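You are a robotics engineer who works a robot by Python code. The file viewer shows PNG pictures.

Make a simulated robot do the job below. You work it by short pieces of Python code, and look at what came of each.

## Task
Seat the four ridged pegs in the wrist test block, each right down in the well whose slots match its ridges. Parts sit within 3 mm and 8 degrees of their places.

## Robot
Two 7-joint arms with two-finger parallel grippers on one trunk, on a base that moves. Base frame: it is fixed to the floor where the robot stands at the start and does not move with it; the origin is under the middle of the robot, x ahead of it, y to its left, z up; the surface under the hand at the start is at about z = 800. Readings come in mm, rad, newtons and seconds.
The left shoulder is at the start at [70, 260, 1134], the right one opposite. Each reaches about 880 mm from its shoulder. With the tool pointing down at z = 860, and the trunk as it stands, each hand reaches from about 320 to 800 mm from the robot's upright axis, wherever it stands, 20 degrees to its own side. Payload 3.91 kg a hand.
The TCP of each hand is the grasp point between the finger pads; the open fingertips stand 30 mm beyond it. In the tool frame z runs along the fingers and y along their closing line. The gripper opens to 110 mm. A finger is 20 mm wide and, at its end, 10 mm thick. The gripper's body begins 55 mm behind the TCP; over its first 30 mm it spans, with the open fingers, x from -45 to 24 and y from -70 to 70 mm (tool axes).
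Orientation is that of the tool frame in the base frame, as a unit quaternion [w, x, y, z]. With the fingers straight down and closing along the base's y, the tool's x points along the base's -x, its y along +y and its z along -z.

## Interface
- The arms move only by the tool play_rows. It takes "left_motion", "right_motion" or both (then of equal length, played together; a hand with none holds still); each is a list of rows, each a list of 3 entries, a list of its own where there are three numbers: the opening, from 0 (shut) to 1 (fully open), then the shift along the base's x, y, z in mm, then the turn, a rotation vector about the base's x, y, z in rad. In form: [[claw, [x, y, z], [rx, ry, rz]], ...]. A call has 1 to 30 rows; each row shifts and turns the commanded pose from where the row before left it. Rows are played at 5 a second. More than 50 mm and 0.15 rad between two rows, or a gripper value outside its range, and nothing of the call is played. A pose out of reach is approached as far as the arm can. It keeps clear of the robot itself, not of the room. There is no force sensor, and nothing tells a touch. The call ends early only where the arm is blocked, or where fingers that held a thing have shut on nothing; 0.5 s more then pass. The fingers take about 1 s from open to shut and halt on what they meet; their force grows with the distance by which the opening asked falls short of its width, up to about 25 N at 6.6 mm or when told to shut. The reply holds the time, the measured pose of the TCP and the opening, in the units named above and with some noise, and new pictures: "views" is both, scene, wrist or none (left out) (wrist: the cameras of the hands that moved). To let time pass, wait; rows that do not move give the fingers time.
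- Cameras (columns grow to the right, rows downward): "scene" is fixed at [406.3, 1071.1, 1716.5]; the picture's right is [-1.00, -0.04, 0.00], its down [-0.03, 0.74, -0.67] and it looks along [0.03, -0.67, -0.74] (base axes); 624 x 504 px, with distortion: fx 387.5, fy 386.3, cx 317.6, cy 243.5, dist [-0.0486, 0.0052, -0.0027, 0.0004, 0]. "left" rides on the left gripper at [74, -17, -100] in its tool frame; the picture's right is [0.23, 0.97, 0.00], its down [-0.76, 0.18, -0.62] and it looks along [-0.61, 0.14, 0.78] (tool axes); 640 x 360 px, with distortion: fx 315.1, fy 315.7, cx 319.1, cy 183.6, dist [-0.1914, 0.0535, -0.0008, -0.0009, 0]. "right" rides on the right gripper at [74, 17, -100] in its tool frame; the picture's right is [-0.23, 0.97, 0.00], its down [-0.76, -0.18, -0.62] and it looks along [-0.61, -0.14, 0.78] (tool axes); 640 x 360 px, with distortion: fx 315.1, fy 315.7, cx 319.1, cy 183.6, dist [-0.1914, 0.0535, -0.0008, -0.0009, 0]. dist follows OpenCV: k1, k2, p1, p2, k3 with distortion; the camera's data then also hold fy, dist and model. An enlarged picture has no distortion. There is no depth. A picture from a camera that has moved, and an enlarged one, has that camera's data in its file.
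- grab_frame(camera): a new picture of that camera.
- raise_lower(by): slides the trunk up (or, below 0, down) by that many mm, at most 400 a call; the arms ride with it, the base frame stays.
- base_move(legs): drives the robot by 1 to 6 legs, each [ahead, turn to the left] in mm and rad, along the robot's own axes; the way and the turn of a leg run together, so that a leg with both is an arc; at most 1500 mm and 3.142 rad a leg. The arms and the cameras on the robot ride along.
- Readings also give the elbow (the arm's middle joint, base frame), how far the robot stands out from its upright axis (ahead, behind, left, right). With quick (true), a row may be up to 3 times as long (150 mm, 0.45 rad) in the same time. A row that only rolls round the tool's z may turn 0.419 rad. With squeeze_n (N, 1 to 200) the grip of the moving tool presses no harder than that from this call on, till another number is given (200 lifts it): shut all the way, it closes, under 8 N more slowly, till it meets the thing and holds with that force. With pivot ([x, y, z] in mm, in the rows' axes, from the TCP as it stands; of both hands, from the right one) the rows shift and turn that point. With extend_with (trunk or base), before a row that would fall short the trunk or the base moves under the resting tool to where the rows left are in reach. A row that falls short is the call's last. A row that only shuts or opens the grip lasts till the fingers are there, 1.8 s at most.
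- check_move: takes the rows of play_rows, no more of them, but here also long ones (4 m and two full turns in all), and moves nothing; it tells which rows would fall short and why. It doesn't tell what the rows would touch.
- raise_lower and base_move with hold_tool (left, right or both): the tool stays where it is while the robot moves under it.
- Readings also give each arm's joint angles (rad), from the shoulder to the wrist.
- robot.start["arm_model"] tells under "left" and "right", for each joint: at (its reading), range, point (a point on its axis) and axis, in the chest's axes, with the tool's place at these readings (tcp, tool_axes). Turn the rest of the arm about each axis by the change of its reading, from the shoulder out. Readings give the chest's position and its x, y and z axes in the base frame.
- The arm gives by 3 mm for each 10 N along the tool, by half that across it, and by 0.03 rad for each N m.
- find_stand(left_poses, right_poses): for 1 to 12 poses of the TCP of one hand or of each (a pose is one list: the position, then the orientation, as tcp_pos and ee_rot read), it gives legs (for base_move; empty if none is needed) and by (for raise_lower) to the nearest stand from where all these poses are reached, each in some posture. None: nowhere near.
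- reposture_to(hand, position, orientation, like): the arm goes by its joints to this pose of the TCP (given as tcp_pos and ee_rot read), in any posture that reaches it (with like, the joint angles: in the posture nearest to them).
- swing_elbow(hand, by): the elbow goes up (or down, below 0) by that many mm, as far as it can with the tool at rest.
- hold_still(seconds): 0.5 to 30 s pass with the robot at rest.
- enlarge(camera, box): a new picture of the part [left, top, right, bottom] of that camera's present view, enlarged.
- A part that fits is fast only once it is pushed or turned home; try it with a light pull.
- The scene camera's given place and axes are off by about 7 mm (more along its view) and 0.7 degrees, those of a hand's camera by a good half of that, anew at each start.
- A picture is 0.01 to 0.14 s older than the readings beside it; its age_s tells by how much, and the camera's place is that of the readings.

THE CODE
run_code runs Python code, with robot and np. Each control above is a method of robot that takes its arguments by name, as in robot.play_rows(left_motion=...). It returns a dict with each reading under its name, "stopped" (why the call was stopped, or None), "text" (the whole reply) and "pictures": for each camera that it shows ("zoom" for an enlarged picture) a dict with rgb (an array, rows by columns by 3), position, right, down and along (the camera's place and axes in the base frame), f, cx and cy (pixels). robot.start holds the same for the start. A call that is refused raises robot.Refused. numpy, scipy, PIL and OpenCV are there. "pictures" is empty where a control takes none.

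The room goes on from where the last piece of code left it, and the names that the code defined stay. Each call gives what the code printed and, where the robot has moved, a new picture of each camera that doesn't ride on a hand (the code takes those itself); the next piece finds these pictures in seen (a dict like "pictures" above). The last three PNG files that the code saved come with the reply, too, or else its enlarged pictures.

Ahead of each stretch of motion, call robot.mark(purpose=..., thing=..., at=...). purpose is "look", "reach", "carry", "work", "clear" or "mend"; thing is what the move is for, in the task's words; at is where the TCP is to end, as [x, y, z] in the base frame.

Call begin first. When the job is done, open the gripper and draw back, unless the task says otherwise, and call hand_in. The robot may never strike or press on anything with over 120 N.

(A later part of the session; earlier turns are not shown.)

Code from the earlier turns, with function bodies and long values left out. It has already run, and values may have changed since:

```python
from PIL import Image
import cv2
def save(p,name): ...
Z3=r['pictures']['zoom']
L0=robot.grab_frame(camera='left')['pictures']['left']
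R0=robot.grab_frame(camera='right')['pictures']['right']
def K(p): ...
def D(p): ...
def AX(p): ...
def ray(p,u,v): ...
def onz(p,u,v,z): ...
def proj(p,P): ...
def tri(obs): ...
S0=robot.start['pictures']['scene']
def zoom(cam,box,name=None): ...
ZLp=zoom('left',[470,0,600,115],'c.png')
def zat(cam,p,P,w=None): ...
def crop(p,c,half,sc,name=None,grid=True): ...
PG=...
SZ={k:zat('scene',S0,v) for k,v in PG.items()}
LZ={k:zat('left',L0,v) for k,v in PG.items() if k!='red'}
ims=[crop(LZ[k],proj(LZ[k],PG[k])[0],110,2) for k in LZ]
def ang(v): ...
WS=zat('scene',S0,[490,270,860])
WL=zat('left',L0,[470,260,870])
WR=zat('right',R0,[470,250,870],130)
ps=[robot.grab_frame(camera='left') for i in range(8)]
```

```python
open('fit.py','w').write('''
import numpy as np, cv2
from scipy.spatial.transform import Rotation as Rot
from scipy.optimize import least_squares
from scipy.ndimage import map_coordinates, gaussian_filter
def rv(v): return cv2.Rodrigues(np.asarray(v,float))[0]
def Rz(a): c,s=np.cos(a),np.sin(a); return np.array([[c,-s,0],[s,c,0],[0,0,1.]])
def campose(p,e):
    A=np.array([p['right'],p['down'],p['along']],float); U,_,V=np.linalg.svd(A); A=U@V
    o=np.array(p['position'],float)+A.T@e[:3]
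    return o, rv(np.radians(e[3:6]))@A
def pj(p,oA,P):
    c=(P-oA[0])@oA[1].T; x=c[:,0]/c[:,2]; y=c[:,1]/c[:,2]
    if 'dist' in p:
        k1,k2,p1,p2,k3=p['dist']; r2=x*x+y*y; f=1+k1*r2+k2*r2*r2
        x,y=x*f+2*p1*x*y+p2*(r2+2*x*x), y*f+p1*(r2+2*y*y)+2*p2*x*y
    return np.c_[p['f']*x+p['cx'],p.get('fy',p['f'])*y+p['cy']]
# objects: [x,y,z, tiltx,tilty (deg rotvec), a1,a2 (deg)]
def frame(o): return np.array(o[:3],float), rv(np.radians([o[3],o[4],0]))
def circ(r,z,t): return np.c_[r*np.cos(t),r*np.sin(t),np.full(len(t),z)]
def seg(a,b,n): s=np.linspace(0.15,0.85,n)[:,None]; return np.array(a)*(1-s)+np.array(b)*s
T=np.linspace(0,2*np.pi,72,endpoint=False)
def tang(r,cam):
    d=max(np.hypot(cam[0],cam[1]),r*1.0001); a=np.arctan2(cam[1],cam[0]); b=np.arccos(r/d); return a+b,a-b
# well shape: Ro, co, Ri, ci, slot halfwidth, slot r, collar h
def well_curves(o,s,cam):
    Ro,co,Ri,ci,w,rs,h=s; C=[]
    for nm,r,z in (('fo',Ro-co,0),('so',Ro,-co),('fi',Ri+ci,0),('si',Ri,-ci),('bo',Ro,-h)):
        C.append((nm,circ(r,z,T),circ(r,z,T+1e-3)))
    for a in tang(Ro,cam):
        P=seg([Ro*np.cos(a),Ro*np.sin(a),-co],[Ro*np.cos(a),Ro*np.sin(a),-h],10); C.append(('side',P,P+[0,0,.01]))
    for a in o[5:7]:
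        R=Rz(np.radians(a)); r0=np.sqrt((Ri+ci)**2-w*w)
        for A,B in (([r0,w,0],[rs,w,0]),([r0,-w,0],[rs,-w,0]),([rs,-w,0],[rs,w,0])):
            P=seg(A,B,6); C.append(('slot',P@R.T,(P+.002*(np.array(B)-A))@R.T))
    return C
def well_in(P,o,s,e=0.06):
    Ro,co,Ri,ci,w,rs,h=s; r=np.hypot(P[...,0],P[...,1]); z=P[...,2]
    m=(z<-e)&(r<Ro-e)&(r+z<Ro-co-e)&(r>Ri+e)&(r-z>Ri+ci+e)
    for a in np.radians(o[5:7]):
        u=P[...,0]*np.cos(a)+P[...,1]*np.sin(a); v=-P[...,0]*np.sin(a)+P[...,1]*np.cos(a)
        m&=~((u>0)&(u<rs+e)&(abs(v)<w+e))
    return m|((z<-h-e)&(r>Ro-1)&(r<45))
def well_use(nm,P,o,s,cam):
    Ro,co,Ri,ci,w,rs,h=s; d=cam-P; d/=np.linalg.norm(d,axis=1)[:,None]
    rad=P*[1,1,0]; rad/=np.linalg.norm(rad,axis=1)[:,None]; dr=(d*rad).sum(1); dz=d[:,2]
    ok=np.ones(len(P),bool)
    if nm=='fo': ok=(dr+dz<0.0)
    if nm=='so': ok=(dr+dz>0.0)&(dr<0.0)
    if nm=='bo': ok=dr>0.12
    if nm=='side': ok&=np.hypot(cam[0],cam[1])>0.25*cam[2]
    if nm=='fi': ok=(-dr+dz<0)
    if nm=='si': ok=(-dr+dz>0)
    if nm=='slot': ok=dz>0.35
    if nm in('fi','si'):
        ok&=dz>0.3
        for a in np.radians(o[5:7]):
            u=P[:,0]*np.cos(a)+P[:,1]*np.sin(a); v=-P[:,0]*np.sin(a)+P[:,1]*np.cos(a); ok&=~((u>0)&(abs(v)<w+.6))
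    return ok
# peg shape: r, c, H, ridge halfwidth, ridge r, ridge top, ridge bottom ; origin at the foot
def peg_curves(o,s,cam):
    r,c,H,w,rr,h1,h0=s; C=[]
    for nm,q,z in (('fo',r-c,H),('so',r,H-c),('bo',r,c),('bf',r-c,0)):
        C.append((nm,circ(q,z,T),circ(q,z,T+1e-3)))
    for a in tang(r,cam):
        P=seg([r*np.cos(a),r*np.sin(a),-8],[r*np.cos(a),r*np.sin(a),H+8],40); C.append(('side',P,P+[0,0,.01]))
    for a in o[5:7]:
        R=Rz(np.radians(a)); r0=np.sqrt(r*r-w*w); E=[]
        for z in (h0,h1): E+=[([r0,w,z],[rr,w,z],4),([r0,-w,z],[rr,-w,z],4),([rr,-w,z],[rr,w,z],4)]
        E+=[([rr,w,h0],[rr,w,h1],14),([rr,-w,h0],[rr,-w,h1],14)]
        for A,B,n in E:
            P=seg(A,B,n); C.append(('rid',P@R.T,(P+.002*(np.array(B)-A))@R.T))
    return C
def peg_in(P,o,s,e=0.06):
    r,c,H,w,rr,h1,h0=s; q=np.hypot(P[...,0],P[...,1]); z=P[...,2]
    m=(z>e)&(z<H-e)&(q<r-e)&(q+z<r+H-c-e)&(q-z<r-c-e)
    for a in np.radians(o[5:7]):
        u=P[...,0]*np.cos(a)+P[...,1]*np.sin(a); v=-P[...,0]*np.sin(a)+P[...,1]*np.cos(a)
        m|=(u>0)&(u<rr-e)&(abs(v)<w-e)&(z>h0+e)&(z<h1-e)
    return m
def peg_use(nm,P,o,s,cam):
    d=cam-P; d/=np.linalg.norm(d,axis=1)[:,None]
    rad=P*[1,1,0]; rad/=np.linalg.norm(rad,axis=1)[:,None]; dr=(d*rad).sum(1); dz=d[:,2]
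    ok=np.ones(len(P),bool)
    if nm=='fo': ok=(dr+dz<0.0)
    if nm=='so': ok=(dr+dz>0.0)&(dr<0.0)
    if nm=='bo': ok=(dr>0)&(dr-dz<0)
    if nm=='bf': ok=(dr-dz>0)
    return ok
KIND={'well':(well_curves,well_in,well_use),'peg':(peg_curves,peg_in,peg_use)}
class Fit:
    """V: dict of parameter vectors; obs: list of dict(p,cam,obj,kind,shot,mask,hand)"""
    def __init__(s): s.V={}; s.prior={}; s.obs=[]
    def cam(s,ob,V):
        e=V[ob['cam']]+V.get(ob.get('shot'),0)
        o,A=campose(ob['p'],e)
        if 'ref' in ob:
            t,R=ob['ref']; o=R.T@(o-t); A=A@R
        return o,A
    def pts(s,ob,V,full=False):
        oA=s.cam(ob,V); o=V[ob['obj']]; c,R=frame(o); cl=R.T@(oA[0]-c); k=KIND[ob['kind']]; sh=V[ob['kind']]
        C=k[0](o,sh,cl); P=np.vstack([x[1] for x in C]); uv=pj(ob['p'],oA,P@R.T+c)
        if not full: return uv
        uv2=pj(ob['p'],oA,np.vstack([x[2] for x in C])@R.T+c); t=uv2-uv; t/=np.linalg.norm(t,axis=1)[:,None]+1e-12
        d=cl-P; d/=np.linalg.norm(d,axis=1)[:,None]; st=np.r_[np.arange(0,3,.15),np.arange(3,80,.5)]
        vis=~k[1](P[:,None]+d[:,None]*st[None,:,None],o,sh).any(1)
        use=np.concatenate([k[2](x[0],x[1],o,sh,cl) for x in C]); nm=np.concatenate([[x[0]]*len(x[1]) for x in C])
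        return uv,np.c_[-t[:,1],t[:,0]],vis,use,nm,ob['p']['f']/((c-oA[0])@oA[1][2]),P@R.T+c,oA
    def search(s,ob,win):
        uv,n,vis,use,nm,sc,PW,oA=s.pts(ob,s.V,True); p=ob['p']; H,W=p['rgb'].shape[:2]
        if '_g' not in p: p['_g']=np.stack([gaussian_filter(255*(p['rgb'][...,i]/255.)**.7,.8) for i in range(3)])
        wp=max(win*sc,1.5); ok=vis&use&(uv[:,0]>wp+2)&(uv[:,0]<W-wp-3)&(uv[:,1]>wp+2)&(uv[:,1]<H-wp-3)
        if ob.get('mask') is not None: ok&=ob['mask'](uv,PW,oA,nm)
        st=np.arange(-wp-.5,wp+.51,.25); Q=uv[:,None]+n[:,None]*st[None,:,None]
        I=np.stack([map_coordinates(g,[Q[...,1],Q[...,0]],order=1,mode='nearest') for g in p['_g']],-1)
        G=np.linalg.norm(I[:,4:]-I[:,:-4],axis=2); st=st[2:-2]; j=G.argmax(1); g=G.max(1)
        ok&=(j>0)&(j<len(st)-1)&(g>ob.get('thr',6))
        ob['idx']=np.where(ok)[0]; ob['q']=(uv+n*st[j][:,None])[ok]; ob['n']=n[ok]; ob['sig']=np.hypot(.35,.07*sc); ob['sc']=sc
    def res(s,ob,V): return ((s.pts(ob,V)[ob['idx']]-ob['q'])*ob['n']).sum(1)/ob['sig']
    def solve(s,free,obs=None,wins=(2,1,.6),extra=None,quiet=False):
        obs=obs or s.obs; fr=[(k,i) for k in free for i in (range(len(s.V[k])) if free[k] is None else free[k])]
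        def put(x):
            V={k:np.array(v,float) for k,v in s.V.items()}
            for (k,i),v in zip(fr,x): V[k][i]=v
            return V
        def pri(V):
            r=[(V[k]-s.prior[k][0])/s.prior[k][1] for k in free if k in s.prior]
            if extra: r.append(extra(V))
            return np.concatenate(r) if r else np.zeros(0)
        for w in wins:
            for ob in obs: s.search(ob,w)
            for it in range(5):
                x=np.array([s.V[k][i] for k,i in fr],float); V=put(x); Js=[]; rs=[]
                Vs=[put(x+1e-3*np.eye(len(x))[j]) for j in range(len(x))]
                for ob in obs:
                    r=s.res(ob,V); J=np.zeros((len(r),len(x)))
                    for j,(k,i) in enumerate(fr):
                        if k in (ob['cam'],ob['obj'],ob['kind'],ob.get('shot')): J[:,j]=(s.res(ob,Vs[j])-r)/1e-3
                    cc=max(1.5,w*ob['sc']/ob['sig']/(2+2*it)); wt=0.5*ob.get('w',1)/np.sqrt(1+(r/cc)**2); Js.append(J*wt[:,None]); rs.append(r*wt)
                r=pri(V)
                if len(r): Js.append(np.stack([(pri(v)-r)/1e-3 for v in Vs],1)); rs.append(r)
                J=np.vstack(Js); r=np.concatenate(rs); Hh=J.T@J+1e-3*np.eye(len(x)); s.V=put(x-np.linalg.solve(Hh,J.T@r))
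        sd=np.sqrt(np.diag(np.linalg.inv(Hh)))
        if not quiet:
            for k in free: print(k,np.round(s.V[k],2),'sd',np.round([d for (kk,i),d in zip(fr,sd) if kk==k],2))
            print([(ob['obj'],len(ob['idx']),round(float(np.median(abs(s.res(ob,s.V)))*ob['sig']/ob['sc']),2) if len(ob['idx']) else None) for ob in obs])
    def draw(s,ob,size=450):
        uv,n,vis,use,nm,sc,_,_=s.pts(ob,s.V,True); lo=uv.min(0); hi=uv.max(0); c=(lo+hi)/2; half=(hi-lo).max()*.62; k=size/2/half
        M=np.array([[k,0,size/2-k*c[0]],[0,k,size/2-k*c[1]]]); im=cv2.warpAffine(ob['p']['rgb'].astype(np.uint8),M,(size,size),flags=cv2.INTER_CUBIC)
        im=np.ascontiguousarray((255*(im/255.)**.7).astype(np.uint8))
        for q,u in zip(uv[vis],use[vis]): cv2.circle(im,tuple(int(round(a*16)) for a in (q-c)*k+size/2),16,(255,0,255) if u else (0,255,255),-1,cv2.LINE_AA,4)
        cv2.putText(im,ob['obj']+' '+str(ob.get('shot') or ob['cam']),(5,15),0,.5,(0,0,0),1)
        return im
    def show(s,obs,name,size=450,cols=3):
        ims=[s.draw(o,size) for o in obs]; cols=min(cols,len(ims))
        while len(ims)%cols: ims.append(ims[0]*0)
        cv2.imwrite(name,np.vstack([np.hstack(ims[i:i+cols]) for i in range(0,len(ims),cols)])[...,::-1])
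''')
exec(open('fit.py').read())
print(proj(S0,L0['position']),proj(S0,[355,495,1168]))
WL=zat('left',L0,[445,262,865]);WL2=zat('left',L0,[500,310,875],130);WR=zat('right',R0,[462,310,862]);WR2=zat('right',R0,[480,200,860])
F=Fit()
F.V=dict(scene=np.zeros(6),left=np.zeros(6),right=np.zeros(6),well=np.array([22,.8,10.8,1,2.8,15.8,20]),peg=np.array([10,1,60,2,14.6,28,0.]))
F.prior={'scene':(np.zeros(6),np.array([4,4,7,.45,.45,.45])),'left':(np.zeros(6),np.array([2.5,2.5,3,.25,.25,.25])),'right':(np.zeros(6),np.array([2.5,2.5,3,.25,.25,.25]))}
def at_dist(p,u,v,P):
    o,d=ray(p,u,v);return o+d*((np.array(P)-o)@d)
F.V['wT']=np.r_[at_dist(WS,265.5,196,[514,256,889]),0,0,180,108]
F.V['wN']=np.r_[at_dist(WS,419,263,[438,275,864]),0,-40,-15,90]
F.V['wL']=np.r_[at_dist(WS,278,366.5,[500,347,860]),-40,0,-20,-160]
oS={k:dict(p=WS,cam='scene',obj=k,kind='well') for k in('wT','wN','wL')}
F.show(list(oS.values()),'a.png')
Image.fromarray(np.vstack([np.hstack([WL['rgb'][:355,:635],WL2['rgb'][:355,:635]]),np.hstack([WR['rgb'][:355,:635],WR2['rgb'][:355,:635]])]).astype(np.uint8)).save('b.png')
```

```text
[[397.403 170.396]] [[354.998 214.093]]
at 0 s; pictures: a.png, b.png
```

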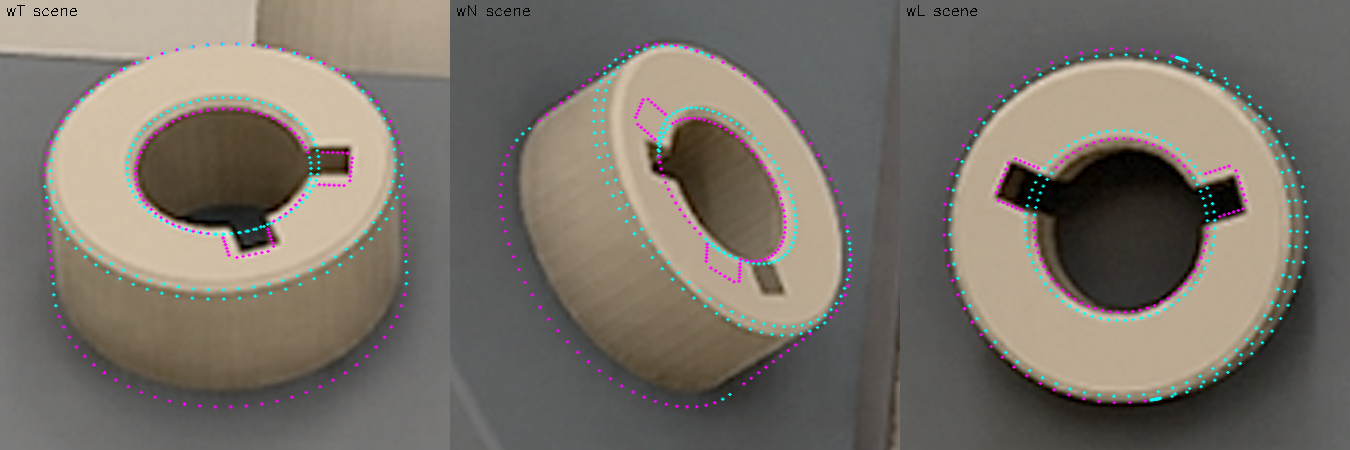

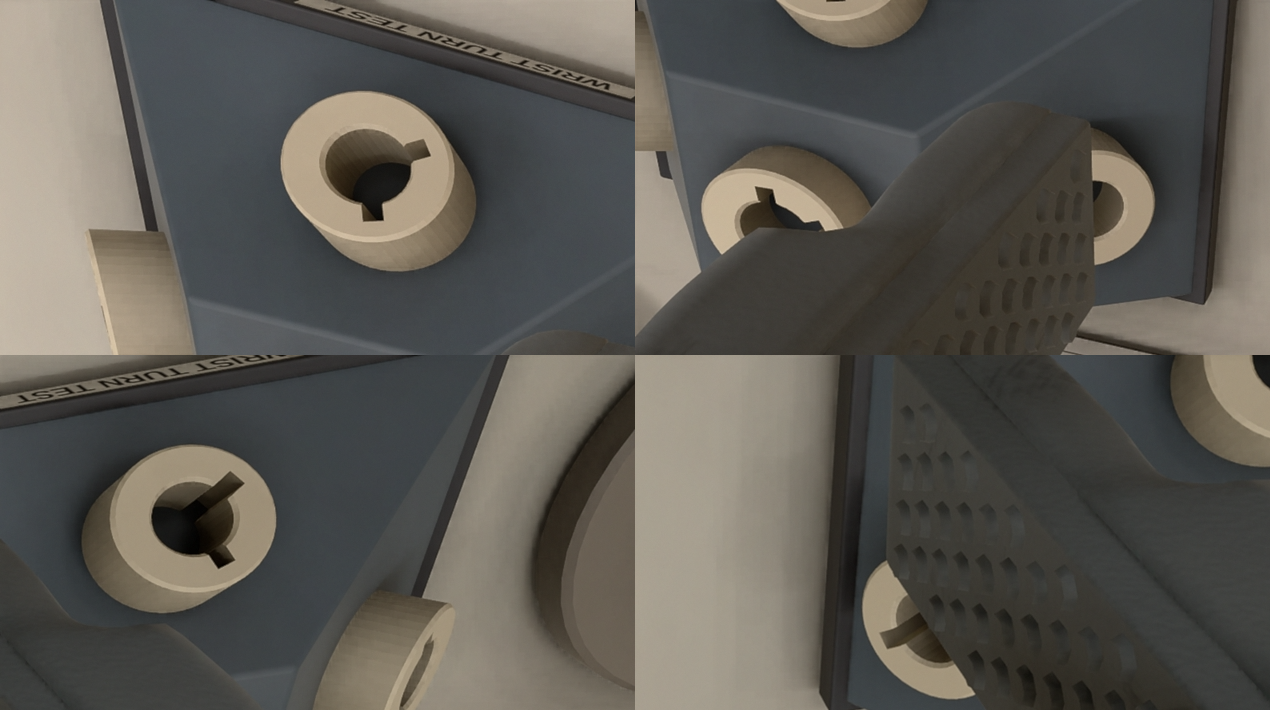

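```python
F.V['well']=np.array([21,.8,10.4,1,2.6,15.6,18])
F.V['wT'][5:]=[187,114];F.V['wN'][5:]=[8,113]
F.V['green']=np.array([281,763,800,0,0,81,-99.]);F.V['yellow']=np.array([367,833,800,0,0,83,-57.]);F.V['blue']=np.array([696,738,800,0,0,60,165.]);F.V['red']=np.array([691,-508,800,0,0,-30,-100.])
# point initialisation
corr=[('wT',0,WS,'scene',(265.5,196)),('wN',0,WS,'scene',(419,263)),('wL',0,WS,'scene',(278,366.5)),('wN',0,WL,'left',(366,164)),('wN',0,WR,'right',(194,518-355)),('wL',0,WR,'right',(420,675-355)),
('green',60,SZ['green'],'scene',(315.5,223)),('green',60,LZ['green'],'left',(366,178)),('yellow',60,SZ['yellow'],'scene',(316,225.5)),('yellow',60,LZ['yellow'],'left',(348,234)),('blue',60,SZ['blue'],'scene',(299,221)),('blue',60,LZ['blue'],'left',(312,245))]
names=['wN','wL','green','yellow','blue']
def f(x):
    E=dict(zip(['scene','left','right'],x[:18].reshape(3,6)));P=dict(zip(names,x[18:].reshape(-1,3)))
    r=[(E[k]/F.prior[k][1]) for k in E]
    for o,h,p,c,q in corr[1:]: r.append((pj(p,campose(p,E[c]),(P[o]+[0,0,h])[None])[0]-q)/1.5)
    return np.concatenate(r)
s=least_squares(f,np.r_[np.zeros(18),np.concatenate([F.V[k][:3] for k in names])]);print(s.x[:18].reshape(3,6),s.x[18:].reshape(-1,3),s.fun[18:])
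for k,e in zip(['scene','left','right'],s.x[:18].reshape(3,6)):F.V[k]=e.copy()
for k,e in zip(names,s.x[18:].reshape(-1,3)):F.V[k][:3]=e
def cp(p,cam,shot=None):
    o,A=campose(p,F.V[cam]+F.V.get(shot,0));q=dict(p);q.update(position=o,right=A[0],down=A[1],along=A[2]);return q
F.V['wT'][:3]=tri([(cp(WS,'scene'),265.5,196),(cp(WL2,'left'),778-635,232)])[0]
bright=lambda p,thr,rad: (lambda uv,PW,oA,nm,M=cv2.dilate((p['rgb'][...,0]>thr).astype(np.uint8),np.ones((rad,rad))): map_coordinates(M,[uv[:,1],uv[:,0]],order=0)>0)
def poly(P):
    P=np.array(P,np.float32);return lambda uv,PW,oA,nm: np.array([cv2.pointPolygonTest(P,(float(u),float(v)),False)>0 for u,v in uv])
F.obs=list(oS.values())+[dict(p=WL,cam='left',obj='wN',kind='well'),dict(p=WR,cam='right',obj='wN',kind='well'),dict(p=WR,cam='right',obj='wL',kind='well'),
 dict(p=WL2,cam='left',obj='wT',kind='well',mask=poly([(0,0),(260,0),(235,215),(120,220),(70,255),(0,255)])),dict(p=WL2,cam='left',obj='wL',kind='well',mask=poly([(464,0),(640,0),(640,360),(464,360)]))]
for k in('green','yellow','blue'):
    F.obs+=[dict(p=SZ[k],cam='scene',obj=k,kind='peg'),dict(p=LZ[k],cam='left',obj=k,kind='peg')]
_pu=peg_use
def peg_use2(nm,P,o,s,cam):
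    ok=_pu(nm,P,o,s,cam)
    if nm=='side': ok&=(P[:,2]>1.5)&(P[:,2]<s[2]-1.5)
    return ok
KIND['peg']=(peg_curves,peg_in,peg_use2)
up=[0,1,2,5,6]
FREE=dict(scene=None,left=None,right=None,well=[0,2,4,5,6],peg=[0,2,3,4,5,6],wT=None,wN=None,wL=None,green=up,yellow=up,blue=up)
import time;t=time.time()
F.solve(FREE,wins=(2,1.2,.7,.5));print(time.time()-t)
F.show(F.obs[:8],'a.png',400,4);F.show(F.obs[8:],'b.png')
```

```text
[[-1.196 -1.13   2.527 -0.372  0.133 -0.116]
 [ 0.347  1.958  0.436  0.142 -0.111  0.143]
 [-0.675 -2.199 -0.617 -0.143  0.038  0.07 ]] [[438.141 273.552 869.973]
 [503.054 345.355 870.115]
 [285.985 759.462 809.246]
 [370.589 827.631 808.004]
 [696.606 733.991 807.534]] [-0.182 -0.223  0.268  0.165 -0.005  0.179 -0.022 -0.307 -0.023  0.179 -0.093 -0.007  0.025 -0.045 -0.033 -0.007  0.013 -0.02   0.014  0.013 -0.011  0.012]
scene [ 0.15  1.86  7.55 -0.42  0.27 -0.27] sd [2.47 2.19 4.7  0.05 0.1  0.11]
left [ 0.8   0.34  5.69  0.15 -0.01  0.17] sd [1.84 1.7  1.9  0.04 0.1  0.12]
right [-1.82  0.94 -6.44 -0.32  0.16  0.17] sd [2.23 1.83 2.06 0.17 0.14 0.14]
well [20.87  0.8  10.32  1.    2.45 15.61 17.89] sd [0.11 0.06 0.03 0.09 0.11]
peg [ 9.82  1.   54.94  1.86 14.75 25.71  0.51] sd [0.05 0.3  0.03 0.09 0.19 0.16]
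wT [515.63 265.3  903.66  -0.04   0.43 182.39 112.63] sd [2.21 1.87 2.69 0.28 0.28 0.43 0.59]
wN [438.56 275.7  868.78  -2.11 -45.2   17.49 122.56] sd [2.   1.81 2.81 0.21 0.17 0.29 0.28]
wL [ 504.26  347.77  869.45  -40.22    2.27  -22.78 -162.82] sd [2.14 1.81 2.83 0.22 0.31 0.55 0.56]
green [ 287.98  758.49  810.41    0.      0.     76.81 -102.68] sd [1.94 2.76 3.07 0.35 0.25]
yellow [372.67 826.25 810.03   0.     0.    82.02 -59.16] sd [2.06 3.07 3.07 0.28 0.36]
blue [697.67 732.78 809.56   0.     0.    60.38 166.78] sd [2.89 2.88 3.07 0.59 0.28]
[('wT', 181, 0.12), ('wN', 184, 0.12), ('wL', 136, 0.11), ('wN', 183, 0.04), ('wN', 183, 0.04), ('wL', 41, 0.07), ('wT', 88, 0.04), ('wL', 69, 0.08), ('green', 175, 0.09), ('green', 187, 0.1), ('yellow', 204, 0.09), ('yellow', 169, 0.09), ('blue', 204, 0.1), ('blue', 173, 0.09)]
2.422116994857788
at 0 s; pictures: a.png, b.png
```

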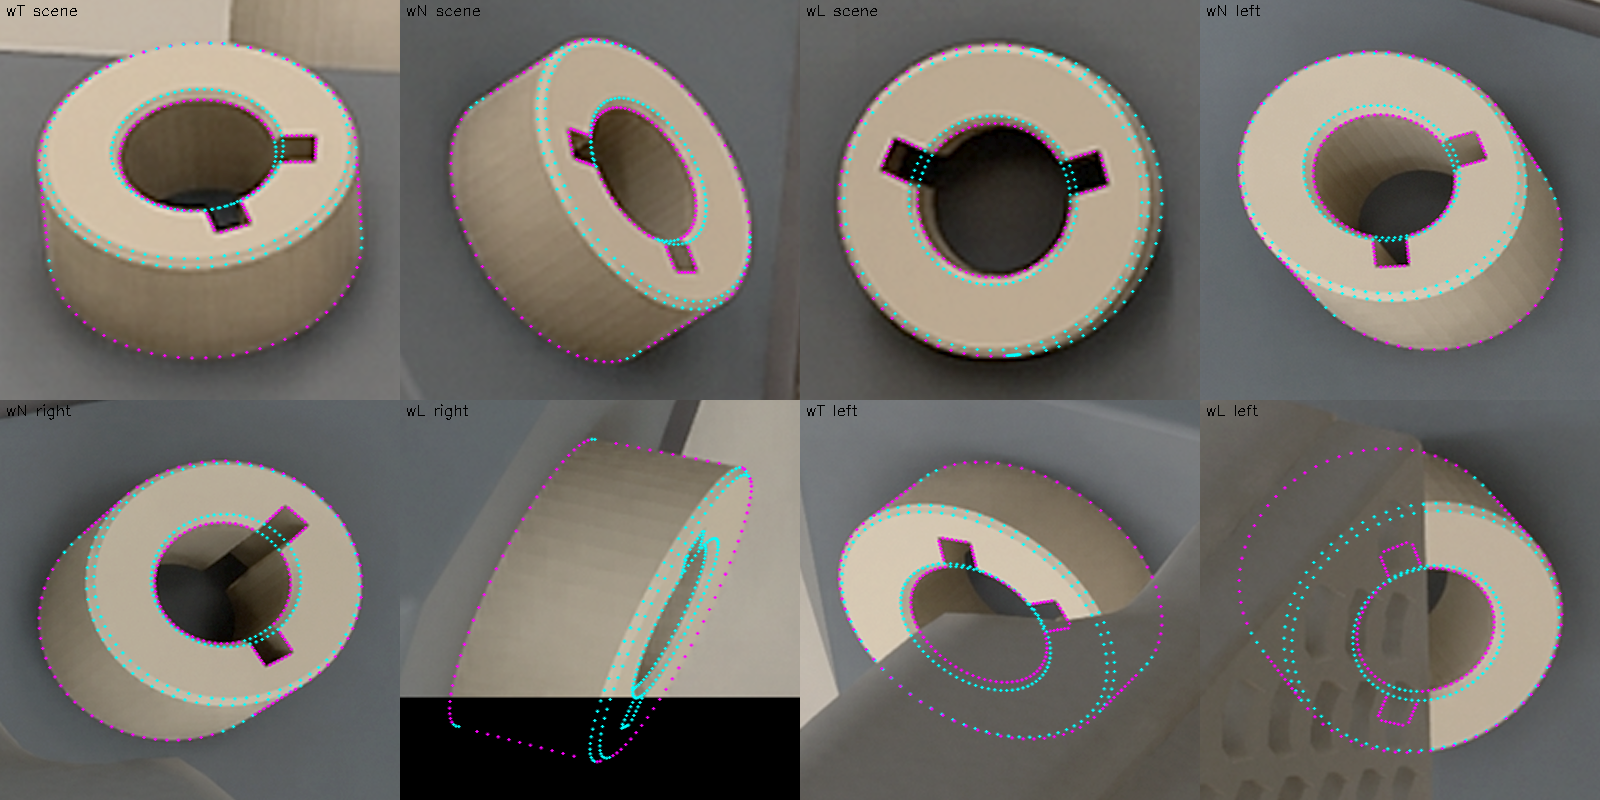

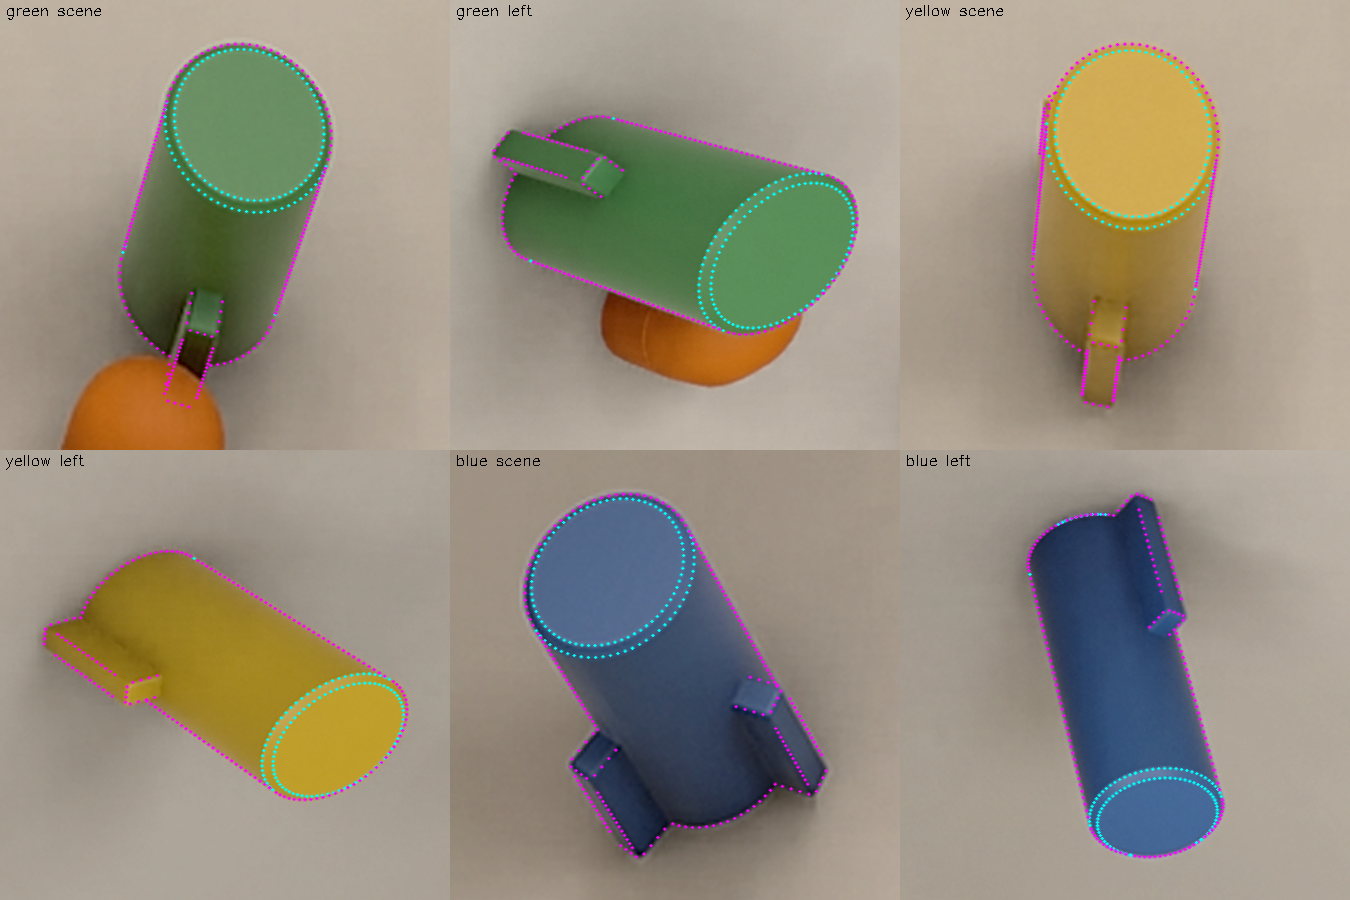

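```python
WL3=zat('left',L0,[495,205,865])
print(tri([(cp(WL,'left'),100,300),(cp(WR2,'right'),935-635,623-355)]))
F.V['wR']=np.r_[tri([(cp(WL,'left'),100,300),(cp(WR2,'right'),935-635,623-355)])[0],50,-2.5,-100,80]
oR=[dict(p=WL3,cam='left',obj='wR',kind='well'),dict(p=WR2,cam='right',obj='wR',kind='well',mask=poly([(0,0),(245,0),(247,205),(325,335),(335,358),(0,358)])),dict(p=WS,cam='scene',obj='wR',kind='well',mask=poly([(260,100),(380,100),(380,173),(290,167),(260,160)]))]
F.show(oR,'a.png')
ims=[]
for ob in F.obs[3:5]+F.obs[0:1]:
    p=ob['p'];oA=F.cam(ob,F.V);c,R=frame(F.V[ob['obj']]);cc=pj(p,oA,c[None])[0];h=70 if ob['cam']!='scene' else 35;k=500/2/h
    im=crop(p,cc,h,k,grid=False);o0=np.round(cc-h)
    for d,col in((20,(255,0,0)),(25,(0,255,0)),(30,(0,255,255))):
        for q in pj(p,oA,circ(F.V['well'][2],-d,T)@R.T+c): cv2.circle(im,tuple(int(a) for a in (q-o0)*k),1,col,-1)
    ims.append(im)
Image.fromarray(np.hstack(ims)).save('b.png')
```

```text
(array([494.526, 196.906, 868.34 ]), [0.2, 0.2])
at 0 s; pictures: a.png, b.png
```

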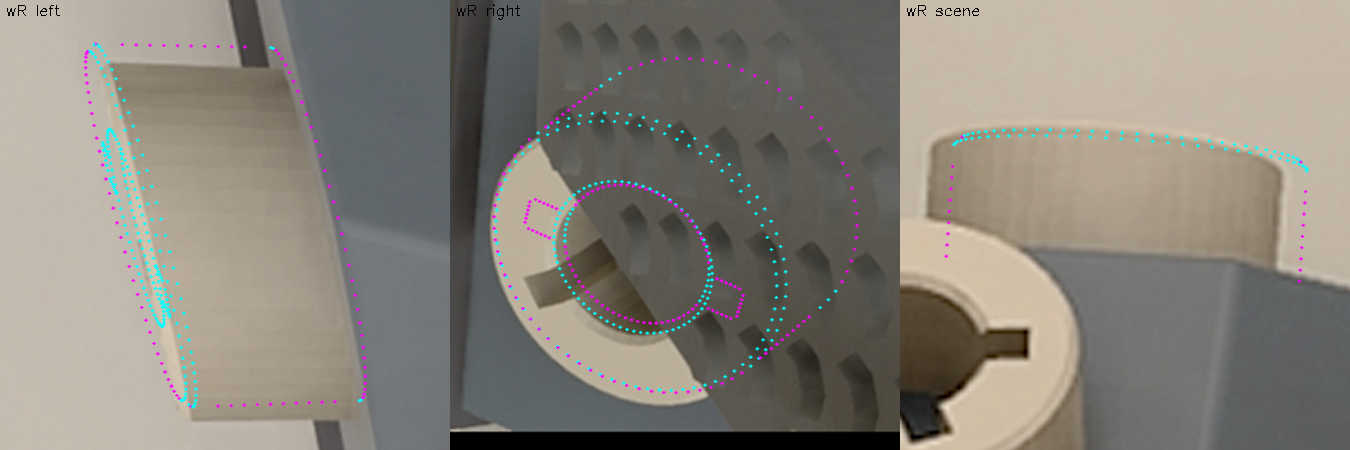

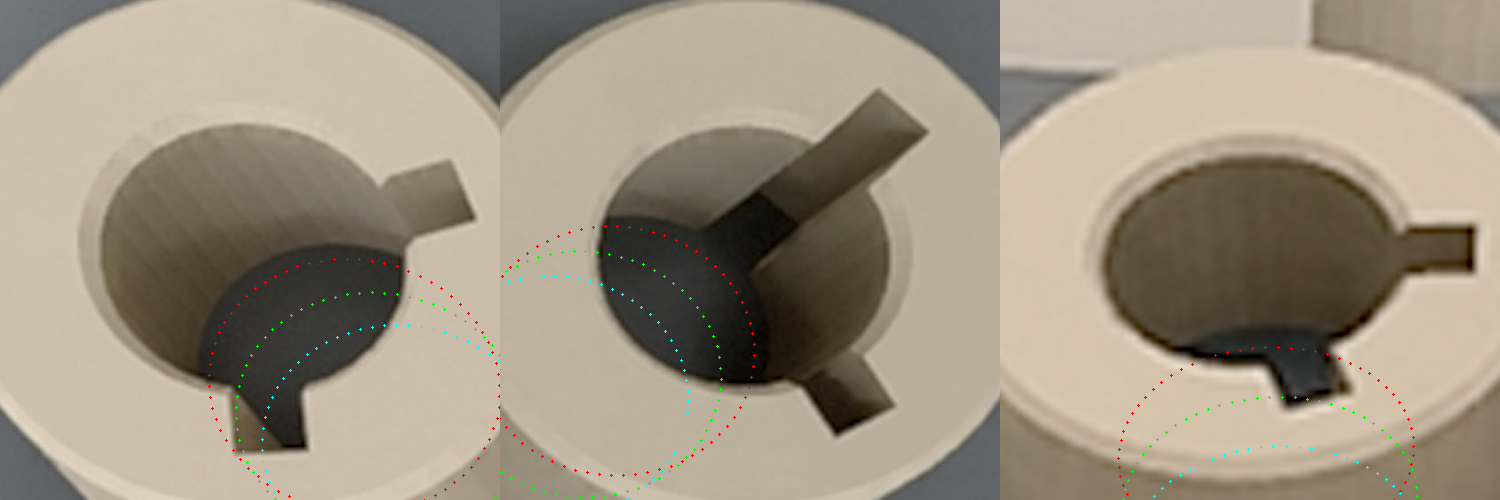

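```python
F.V['wR'][0]+=2.3;F.V['wR'][5:]=[-55,125]
F.obs+=oR
def gaps(V):
    r=[]
    for k,g in GAP.items():
        if k in V: r.append(((V[k][6]-V[k][5]-g+180)%360-180)/0.1)
    return np.array(r)
GAP={'wT':-70,'wN':105,'wL':-140,'wR':180,'green':180,'yellow':-140,'blue':105}
def ex0(V): return np.r_[gaps(V),(V['green'][2]-V['yellow'][2])/.05,(V['green'][2]-V['blue'][2])/.05,(V['green'][2]-800)/5,V['wT'][3:5]/.05]
F.solve(dict(wR=None),oR,wins=(1.5,1,.6),extra=gaps)
FREE['wR']=None
F.solve(FREE,wins=(.6,.5),extra=ex0)
F.show(oR,'a.png')
zt=F.V['green'][2]
Sc=cp(S0,'scene');Lc=cp(L0,'left');Rc=cp(R0,'right')
print('red top',onz(cp(SZ['red'],'scene'),308.5,211,zt+55.5))
for n,q in dict(egg1=(375,420),egg2=(379,446),knob=(358,484),ring=(270,431),disc=(297,307)).items(): print(n,onz(Sc,*q,zt+15))
print('knob top',tri([(cp(Z3,'scene'),280,411),(cp(ZLp,'left'),456,275)]))
print('egg2 top',tri([(cp(Z3,'scene'),373,245),(cp(ZLp,'left'),400,141)]))
print('spindle top',tri([(Sc,295,285),(Lc,289,135)]))
print('fingers top',tri([(Sc,345,295),(Lc,339,47)]),tri([(Sc,343.5,335.5),(Lc,431,75)]))
print('poster1 corners',onz(Sc,247,358,zt),onz(Lc,369,178,zt),onz(Sc,272,235,zt),onz(Rc,463,171,zt))
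print('poster2 corners',onz(Sc,273,216,zt),onz(Rc,416,185,zt))
for nm,q,y in (('p1 top L',(156,293),638),('p1 top R',(211,169),212),('p2 top L',(215,150),125),('p2 top R',(245,83),-300)):
    o,d=ray(Sc,*q);print(nm,o+d*(y-o[1])/d[1])
print('tray',[onz(Sc,*q,zt+20).round() for q in((283,97),(314,98),(311,117),(279,116))],'black disc',onz(Sc,284,129,zt+15))
```

```text
wR [497.53 196.13 866.2   53.88  -2.54 -57.8  122.2 ] sd [0.06 0.04 0.07 0.13 0.24 0.37 0.38]
[('wR', 66, 0.09), ('wR', 76, 0.07), ('wR', 9, 0.15)]
scene [-0.09  3.29  3.61 -0.4   0.33 -0.31] sd [2.43 1.99 4.49 0.04 0.1  0.11]
left [ 0.65 -0.33  6.69  0.25 -0.09  0.16] sd [1.81 1.67 1.81 0.02 0.1  0.11]
right [-2.38  0.58 -5.5  -0.29  0.25  0.17] sd [2.15 1.8  1.95 0.12 0.13 0.12]
well [20.95  0.8  10.37  1.    2.46 15.68 18.06] sd [0.1  0.05 0.03 0.08 0.1 ]
peg [ 9.88  1.   55.19  1.86 14.79 25.78  0.44] sd [0.05 0.27 0.03 0.08 0.17 0.15]
wT [517.46 264.94 900.88   0.     0.01 182.59 112.59] sd [2.09 1.83 2.29 0.05 0.05 0.33 0.34]
wN [440.04 275.43 865.79  -2.06 -45.25  17.54 122.54] sd [1.92 1.77 2.39 0.2  0.16 0.22 0.22]
wL [ 506.11  347.84  866.44  -40.43    2.24  -22.82 -162.82] sd [2.03 1.79 2.4  0.2  0.3  0.39 0.39]
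green [ 288.51  760.78  806.79    0.      0.     77.16 -102.82] sd [1.92 2.61 2.6  0.24 0.23]
yellow [373.65 828.99 806.77   0.     0.    81.55 -58.48] sd [2.02 2.88 2.6  0.24 0.24]
blue [700.56 735.07 806.78   0.     0.    61.33 166.36] sd [2.67 2.75 2.59 0.28 0.27]
wR [499.32 195.45 863.09  54.15  -3.03 -57.81 122.19] sd [2.09 1.91 2.41 0.17 0.26 0.44 0.45]
[('wT', 181, 0.11), ('wN', 184, 0.12), ('wL', 134, 0.12), ('wN', 183, 0.04), ('wN', 183, 0.04), ('wL', 40, 0.06), ('wT', 88, 0.05), ('wL', 69, 0.07), ('green', 174, 0.1), ('green', 190, 0.12), ('yellow', 200, 0.1), ('yellow', 169, 0.08), ('blue', 198, 0.1), ('blue', 173, 0.08), ('wR', 66, 0.08), ('wR', 75, 0.08), ('wR', 8, 0.16)]
red top [ 702.787 -526.74   862.291]
egg1 [298.811 787.213 821.791]
egg2 [293.003 841.197 821.791]
knob [339.114 915.077 821.791]
ring [528.177 820.038 821.791]
disc [494.229 497.368 821.791]
knob top (array([340.47 , 913.458, 844.171]), [0.2, 0.2])
egg2 top (array([291.964, 840.795, 832.165]), [1.2, 1.2])
spindle top (array([494.944, 488.169, 908.672]), [1.3, 1.3])
fingers top (array([368.526, 520.737, 919.066]), [0.4, 0.4]) (array([372.178, 631.739, 916.772]), [0.4, 0.4])
poster1 corners [609.194 644.13  806.791] [608.517 650.238 806.791] [598.071 216.782 806.791] [595.212 230.776 806.791]
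poster2 corners [605.598 128.054 806.791] [607.627 145.739 806.791]
p1 top L [ 757.826  638.    1072.108]
p1 top R [ 744.855  212.    1062.261]
p2 top L [ 752.688  125.    1065.431]
p2 top R [ 737.581 -300.    1068.44 ]
tray [array([ 654., -671.,  827.]), array([ 506., -665.,  827.]), array([ 511., -489.,  827.]), array([ 653., -494.,  827.])] black disc [ 621.048 -395.317  821.791]
at 0 s; pictures: a.png
```

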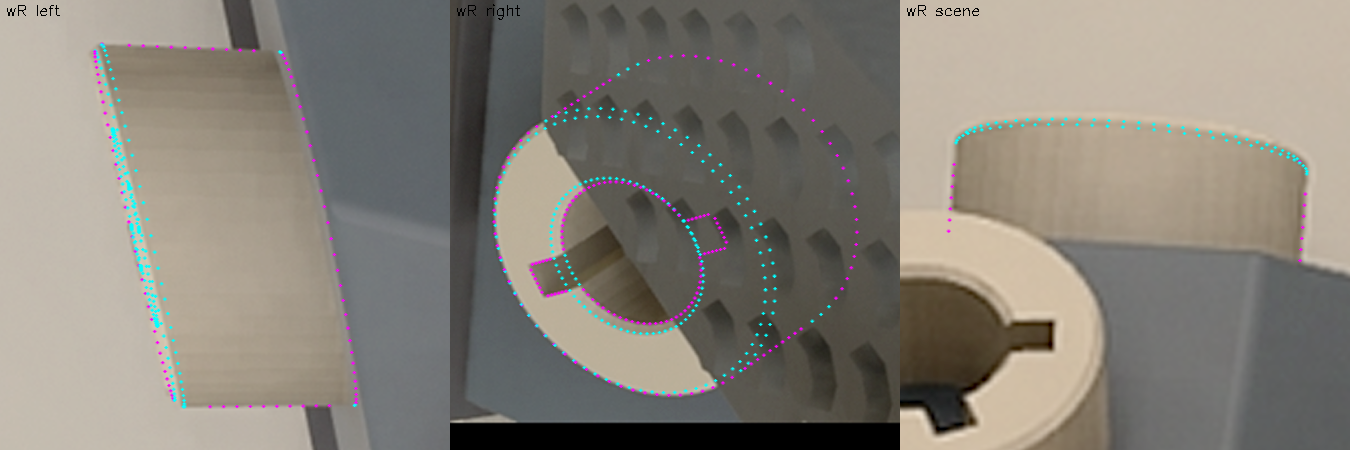

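```python
AM=robot.start['arm_model']
AMn={h:{k:np.array(v,float) for k,v in AM[h].items()} for h in AM}
def fk(h,q,full=False):
    m=AMn[h];R=np.eye(3);t=np.zeros(3);pts=[];ax=[]
    for i in range(7):
        a=m['axis'][i]/np.linalg.norm(m['axis'][i]);p=m['point'][i]
        pts.append(R@p+t);ax.append(R@a)
        Ri=rv(a*(q[i]-m['at'][i]));t=t+R@(p-Ri@p);R=R@Ri
    P=R@m['tcp']+t;Rt=R@m['tool_axes'].T
    return (P,Rt,np.array(pts),np.array(ax)) if full else (P,Rt)
def lg(R): return Rot.from_matrix(R).as_rotvec()
def ik(h,P,R,q0,n=60,mid=0.05):
    m=AMn[h];lo,hi=m['range'].T;q=np.array(q0,float);c=(lo+hi)/2;w=(hi-lo)/2
    for it in range(n):
        p,Rt,pts,ax=fk(h,q,True);e=np.r_[(P-p)/300,lg(R@Rt.T)]
        J=np.vstack([np.cross(ax,p-pts).T/300,ax.T]);Ji=J.T@np.linalg.inv(J@J.T+2e-3*np.eye(6))
        dq=Ji@e
        if it<n-6: dq+=(np.eye(7)-Ji@J)@(-mid*4*((q-c)/w)**5)
        dq*=min(1,.4/(abs(dq).max()+1e-9));q=np.clip(q+dq,lo,hi)
    p,Rt=fk(h,q);err=np.linalg.norm(P-p)+200*np.linalg.norm(lg(R@Rt.T))
    return q,err,float(np.minimum(q-lo,hi-q).min())
def grasp(phi,tau=0,depth=23,H=56):
    # tool pose in the peg frame (origin at the foot). tau>0: the hand leans to the camera's side
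    R=Rz(np.radians(phi))@rv([0,np.radians(tau),0])@np.diag([1,-1,-1.])
    g=np.array([0,0,H-depth/2]);return g-R[:,2]*(30-depth/2),R
def q2R(q): return Rot.from_quat([q[1],q[2],q[3],q[0]]).as_matrix()
def R2q(R): q=Rot.from_matrix(R).as_quat();return [float(q[3]),float(q[0]),float(q[1]),float(q[2])]
F.V['red']=np.array([702.8,-526.7,zt,0,0,-41,-111.]);GAP['red']=-70
def poses(peg,well,phi,tau=0,flip=0):
    g,Rg=grasp(phi,tau);c,Rp=frame(F.V[peg]);w,Rw=frame(F.V[well]);Rw2=Rw@Rz(np.radians(F.V[well][5]-F.V[peg][5]+flip))
    return (c+Rp@g,Rp@Rg),(w+Rw2@(g+[0,0,-18]),Rw2@Rg)
def best(h,P,R,ch,hd=0):
    B=Rz(hd);q,e,m=ik(h,B.T@(P-ch),B.T@R,AMn[h]['at']);return m if e<2 else -e
for dx in (0,120):
  ch=np.array([dx,0,1135.]);print('dx',dx)
  for h,peg,well,fl in(('left','green','wR',180),('left','green','wR',0),('left','yellow','wL',0),('left','blue','wN',0),('right','red','wT',0)):
    print(h,peg,fl,[(ph,)+tuple(round(best(h,*x,ch),2) for x in poses(peg,well,ph,0,fl)) for ph in range(60,331,30)])
```

```text
dx 0
left green 180 [(60, 0.6, np.float64(-403.2)), (90, 0.61, np.float64(-403.12)), (120, 0.61, np.float64(-356.13)), (150, 0.62, np.float64(-306.93)), (180, 0.59, np.float64(-374.6)), (210, 0.52, np.float64(-498.16)), (240, 0.38, np.float64(-684.02)), (270, 0.12, np.float64(-581.7)), (300, np.float64(-65.95), np.float64(-564.64)), (330, np.float64(-185.45), np.float64(-403.26))]
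left green 0 [(60, 0.6, np.float64(-684.02)), (90, 0.61, np.float64(-581.7)), (120, 0.61, np.float64(-564.64)), (150, 0.62, np.float64(-403.26)), (180, 0.59, np.float64(-403.26)), (210, 0.52, np.float64(-403.24)), (240, 0.38, np.float64(-403.2)), (270, 0.12, np.float64(-403.12)), (300, np.float64(-65.95), np.float64(-356.13)), (330, np.float64(-185.45), np.float64(-306.93))]
left yellow 0 [(60, 0.13, np.float64(-498.52)), (90, 0.13, np.float64(-616.96)), (120, 0.13, 0.2), (150, 0.13, 0.2), (180, 0.13, 0.2), (210, 0.1, 0.19), (240, 0.04, 0.19), (270, np.float64(-12.54), 0.16), (300, np.float64(-117.06), 0.1), (330, np.float64(-213.17), np.float64(-49.19))]
left blue 0 [(60, np.float64(-388.34), np.float64(-116.41)), (90, np.float64(-423.12), np.float64(-116.46)), (120, np.float64(-264.8), np.float64(-116.44)), (150, np.float64(-266.32), np.float64(-116.0)), (180, np.float64(-265.9), np.float64(-114.78)), (210, np.float64(-265.39), np.float64(-116.11)), (240, np.float64(-274.45), np.float64(-119.93)), (270, np.float64(-372.38), np.float64(-135.31)), (300, np.float64(-499.35), np.float64(-150.62)), (330, np.float64(-702.06), np.float64(-220.48))]
right red 0 [(60, np.float64(-241.32), np.float64(-411.01)), (90, np.float64(-241.48), np.float64(-546.82)), (120, np.float64(-241.91), np.float64(-590.4)), (150, np.float64(-345.33), np.float64(-293.46)), (180, np.float64(-291.51), np.float64(-293.46)), (210, np.float64(-343.18), np.float64(-293.43)), (240, np.float64(-432.01), np.float64(-293.15)), (270, np.float64(-532.6), np.float64(-292.13)), (300, np.float64(-659.5), np.float64(-290.09)), (330, np.float64(-241.19), np.float64(-282.23))]
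dx 120
left green 180 [(60, 0.53, np.float64(-350.99)), (90, 0.53, np.float64(-326.92)), (120, 0.53, np.float64(-280.53)), (150, 0.54, np.float64(-347.82)), (180, 0.54, np.float64(-446.81)), (210, 0.55, np.float64(-563.77)), (240, 0.47, np.float64(-697.79)), (270, 0.18, np.float64(-509.7)), (300, np.float64(-46.76), np.float64(-579.35)), (330, np.float64(-194.83), np.float64(-351.07))]
left green 0 [(60, 0.53, np.float64(-697.79)), (90, 0.53, np.float64(-509.7)), (120, 0.53, np.float64(-579.35)), (150, 0.54, np.float64(-351.07)), (180, 0.54, np.float64(-351.06)), (210, 0.55, np.float64(-351.03)), (240, 0.47, np.float64(-350.99)), (270, 0.18, np.float64(-326.92)), (300, np.float64(-46.76), np.float64(-280.53)), (330, np.float64(-194.83), np.float64(-347.82))]
left yellow 0 [(60, 0.64, np.float64(-337.75)), (90, 0.65, np.float64(-442.03)), (120, 0.66, 0.29), (150, 0.66, 0.47), (180, 0.63, 0.47), (210, 0.56, 0.47), (240, 0.42, 0.47), (270, 0.26, 0.47), (300, 0.0, 0.34), (330, np.float64(-96.15), np.float64(-29.79))]
left blue 0 [(60, np.float64(-150.15), np.float64(-340.58)), (90, np.float64(-253.95), np.float64(-340.55)), (120, np.float64(-149.77), np.float64(-340.52)), (150, np.float64(-149.01), np.float64(-340.56)), (180, np.float64(-148.03), np.float64(-340.9)), (210, np.float64(-148.84), np.float64(-342.05)), (240, np.float64(-159.82), np.float64(-344.92)), (270, np.float64(-252.44), np.float64(-352.18)), (300, np.float64(-341.63), np.float64(-368.13)), (330, np.float64(-427.38), np.float64(-396.71))]
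right red 0 [(60, 0.19, np.float64(-387.76)), (90, 0.2, np.float64(-470.83)), (120, np.float64(-65.36), np.float64(-442.0)), (150, np.float64(-279.5), np.float64(-223.23)), (180, np.float64(-473.26), np.float64(-223.23)), (210, np.float64(-597.45), np.float64(-223.22)), (240, np.float64(-662.68), np.float64(-223.14)), (270, np.float64(-194.11), np.float64(-222.86)), (300, np.float64(-298.9), np.float64(-222.79)), (330, 0.14, np.float64(-225.33))]
at 0 s; pictures: none, as the robot has not moved
```

```python
import os;print(os.cpu_count())
for h in AMn:
    m=AMn[h];m['axis']/=np.linalg.norm(m['axis'],axis=1)[:,None]
def ik(h,P,R,q0,n=40,reg=0.02):
    m=AMn[h];lo,hi=m['range'].T;q=np.array(q0,float);c=(lo+hi)/2;w=(hi-lo)/2
    for it in range(n):
        p,Rt,pts,ax=fk(h,q,True);e=np.r_[(P-p)/300,cv2.Rodrigues(R@Rt.T)[0][:,0]]
        J=np.vstack([np.cross(ax,p-pts).T/300,ax.T]);act=np.ones(7,bool);lam=1e-3+0.05*e@e
        g=-reg*8*((q-c)/w)**7 if it<n-8 else np.zeros(7)
        for k in range(3):
            Ja=J*act;Ji=Ja.T@np.linalg.inv(Ja@Ja.T+lam*np.eye(6));N=np.eye(7)-np.linalg.pinv(Ja)@Ja;dq=(Ji@e+N@g)*act
            bad=((q<=lo+1e-6)&(dq<0))|((q>=hi-1e-6)&(dq>0))
            if not bad.any():break
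            act&=~bad
        dq*=min(1,.35/(abs(dq).max()+1e-9));q=np.clip(q+dq,lo,hi)
        if abs(dq).max()<2e-4:break
    p,Rt=fk(h,q);err=np.linalg.norm(P-p)+200*np.linalg.norm(lg(R@Rt.T))
    return q,float(err),float(np.minimum(q-lo,hi-q).min())
rng=np.random.default_rng(0)
SEEDS=[np.array([1.0,.5,0,1.2,0,0,0]),np.array([1.5,.3,-1.2,1.0,-.5,1.2,-1.5]),np.array([1.5,.3,1.2,1.0,-.5,1.2,1.5])]
def best(h,P,R,ch,hd=0,ret=False):
    B=Rz(hd);o=[]
    for s in [AMn[h]['at']]+SEEDS:
        q,e,m=ik(h,B.T@(P-ch),B.T@R,s);o.append((m if e<2 else -e,q))
    o=max(o,key=lambda x:x[0]);return o if ret else o[0]
t=time.time()
for dx in (0,120):
  ch=np.array([dx,0,1135.]);print('dx',dx)
  for h,peg,well,fl in(('left','green','wR',0),('right','green','wR',0),('left','yellow','wL',0),('left','blue','wN',0),('right','red','wT',0)):
    print(h,peg,fl,[(ph,)+tuple(round(best(h,*x,ch),2) for x in poses(peg,well,ph,0,fl)) for ph in range(90,301,40)])
print(time.time()-t)
def PL(x): return [float(a) for a in x[0]]+R2q(x[1])
for h,peg,well,ph in(('left','green','wR',110),('left','yellow','wL',200),('left','blue','wN',200),('right','red','wT',240)):
    print(peg,robot.find_stand(**{h+'_poses':[PL(x) for x in poses(peg,well,ph)]})['text'])
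```

```text
2
dx 0
left green 0 [(90, 0.61, -12.24), (130, 0.58, -12.25), (170, 0.53, -12.26), (210, 0.47, -142.98), (250, 0.31, -142.99), (290, -21.59, -143.01)]
right green 0 [(90, -588.15, 0.54), (130, -588.17, 0.52), (170, -592.68, 0.55), (210, -586.68, 0.55), (250, -586.59, 0.54), (290, -586.52, 0.32)]
left yellow 0 [(90, 0.18, 0.36), (130, 0.17, 0.32), (170, 0.13, 0.3), (210, 0.15, 0.28), (250, 0.07, 0.27), (290, 0.13, 0.14)]
left blue 0 [(90, -112.92, -56.38), (130, -111.18, -56.37), (170, -111.18, -56.37), (210, -109.81, -55.0), (250, -111.15, -55.01), (290, -112.5, -55.01)]
right red 0 [(90, 0.17, -129.9), (130, 0.17, -127.94), (170, 0.17, -124.24), (210, 0.17, -127.94), (250, 0.18, -127.64), (290, -52.24, -127.25)]
dx 120
left green 0 [(90, 0.69, -4.24), (130, 0.59, -4.25), (170, 0.56, -4.25), (210, 0.55, -279.69), (250, 0.42, -279.68), (290, 0.23, -279.03)]
right green 0 [(90, -588.76, 0.5), (130, -593.54, 0.52), (170, -591.74, 0.52), (210, -593.12, 0.51), (250, -590.53, 0.5), (290, -589.75, 0.34)]
left yellow 0 [(90, 0.66, 0.35), (130, 0.6, 0.47), (170, 0.53, 0.47), (210, 0.49, 0.47), (250, 0.36, 0.47), (290, 0.13, 0.47)]
left blue 0 [(90, -14.99, -163.09), (130, -15.05, -163.12), (170, -16.47, -163.12), (210, -14.92, -163.11), (250, -14.92, -158.75), (290, -19.08, -163.1)]
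right red 0 [(90, 0.2, -111.57), (130, -52.0, -111.55), (170, -52.93, -109.98), (210, 0.25, -106.57), (250, 0.39, -106.94), (290, 0.36, -109.07)]
3.418994903564453
green legs: [[0.0, -1.571], [-150.0, 0.0], [0.0, 0.524]]
by: 0.0
yellow legs: [[0.0, 0.785], [106.1, 0.0], [0.0, -0.785]]
by: 0.0
blue legs: [[0.0, 0.983], [270.4, 0.0], [0.0, -1.244]]
by: 200.0
red legs: [[75.0, 0.0], [0.0, 0.524]]
by: 0.0
at 0 s; pictures: scene
```

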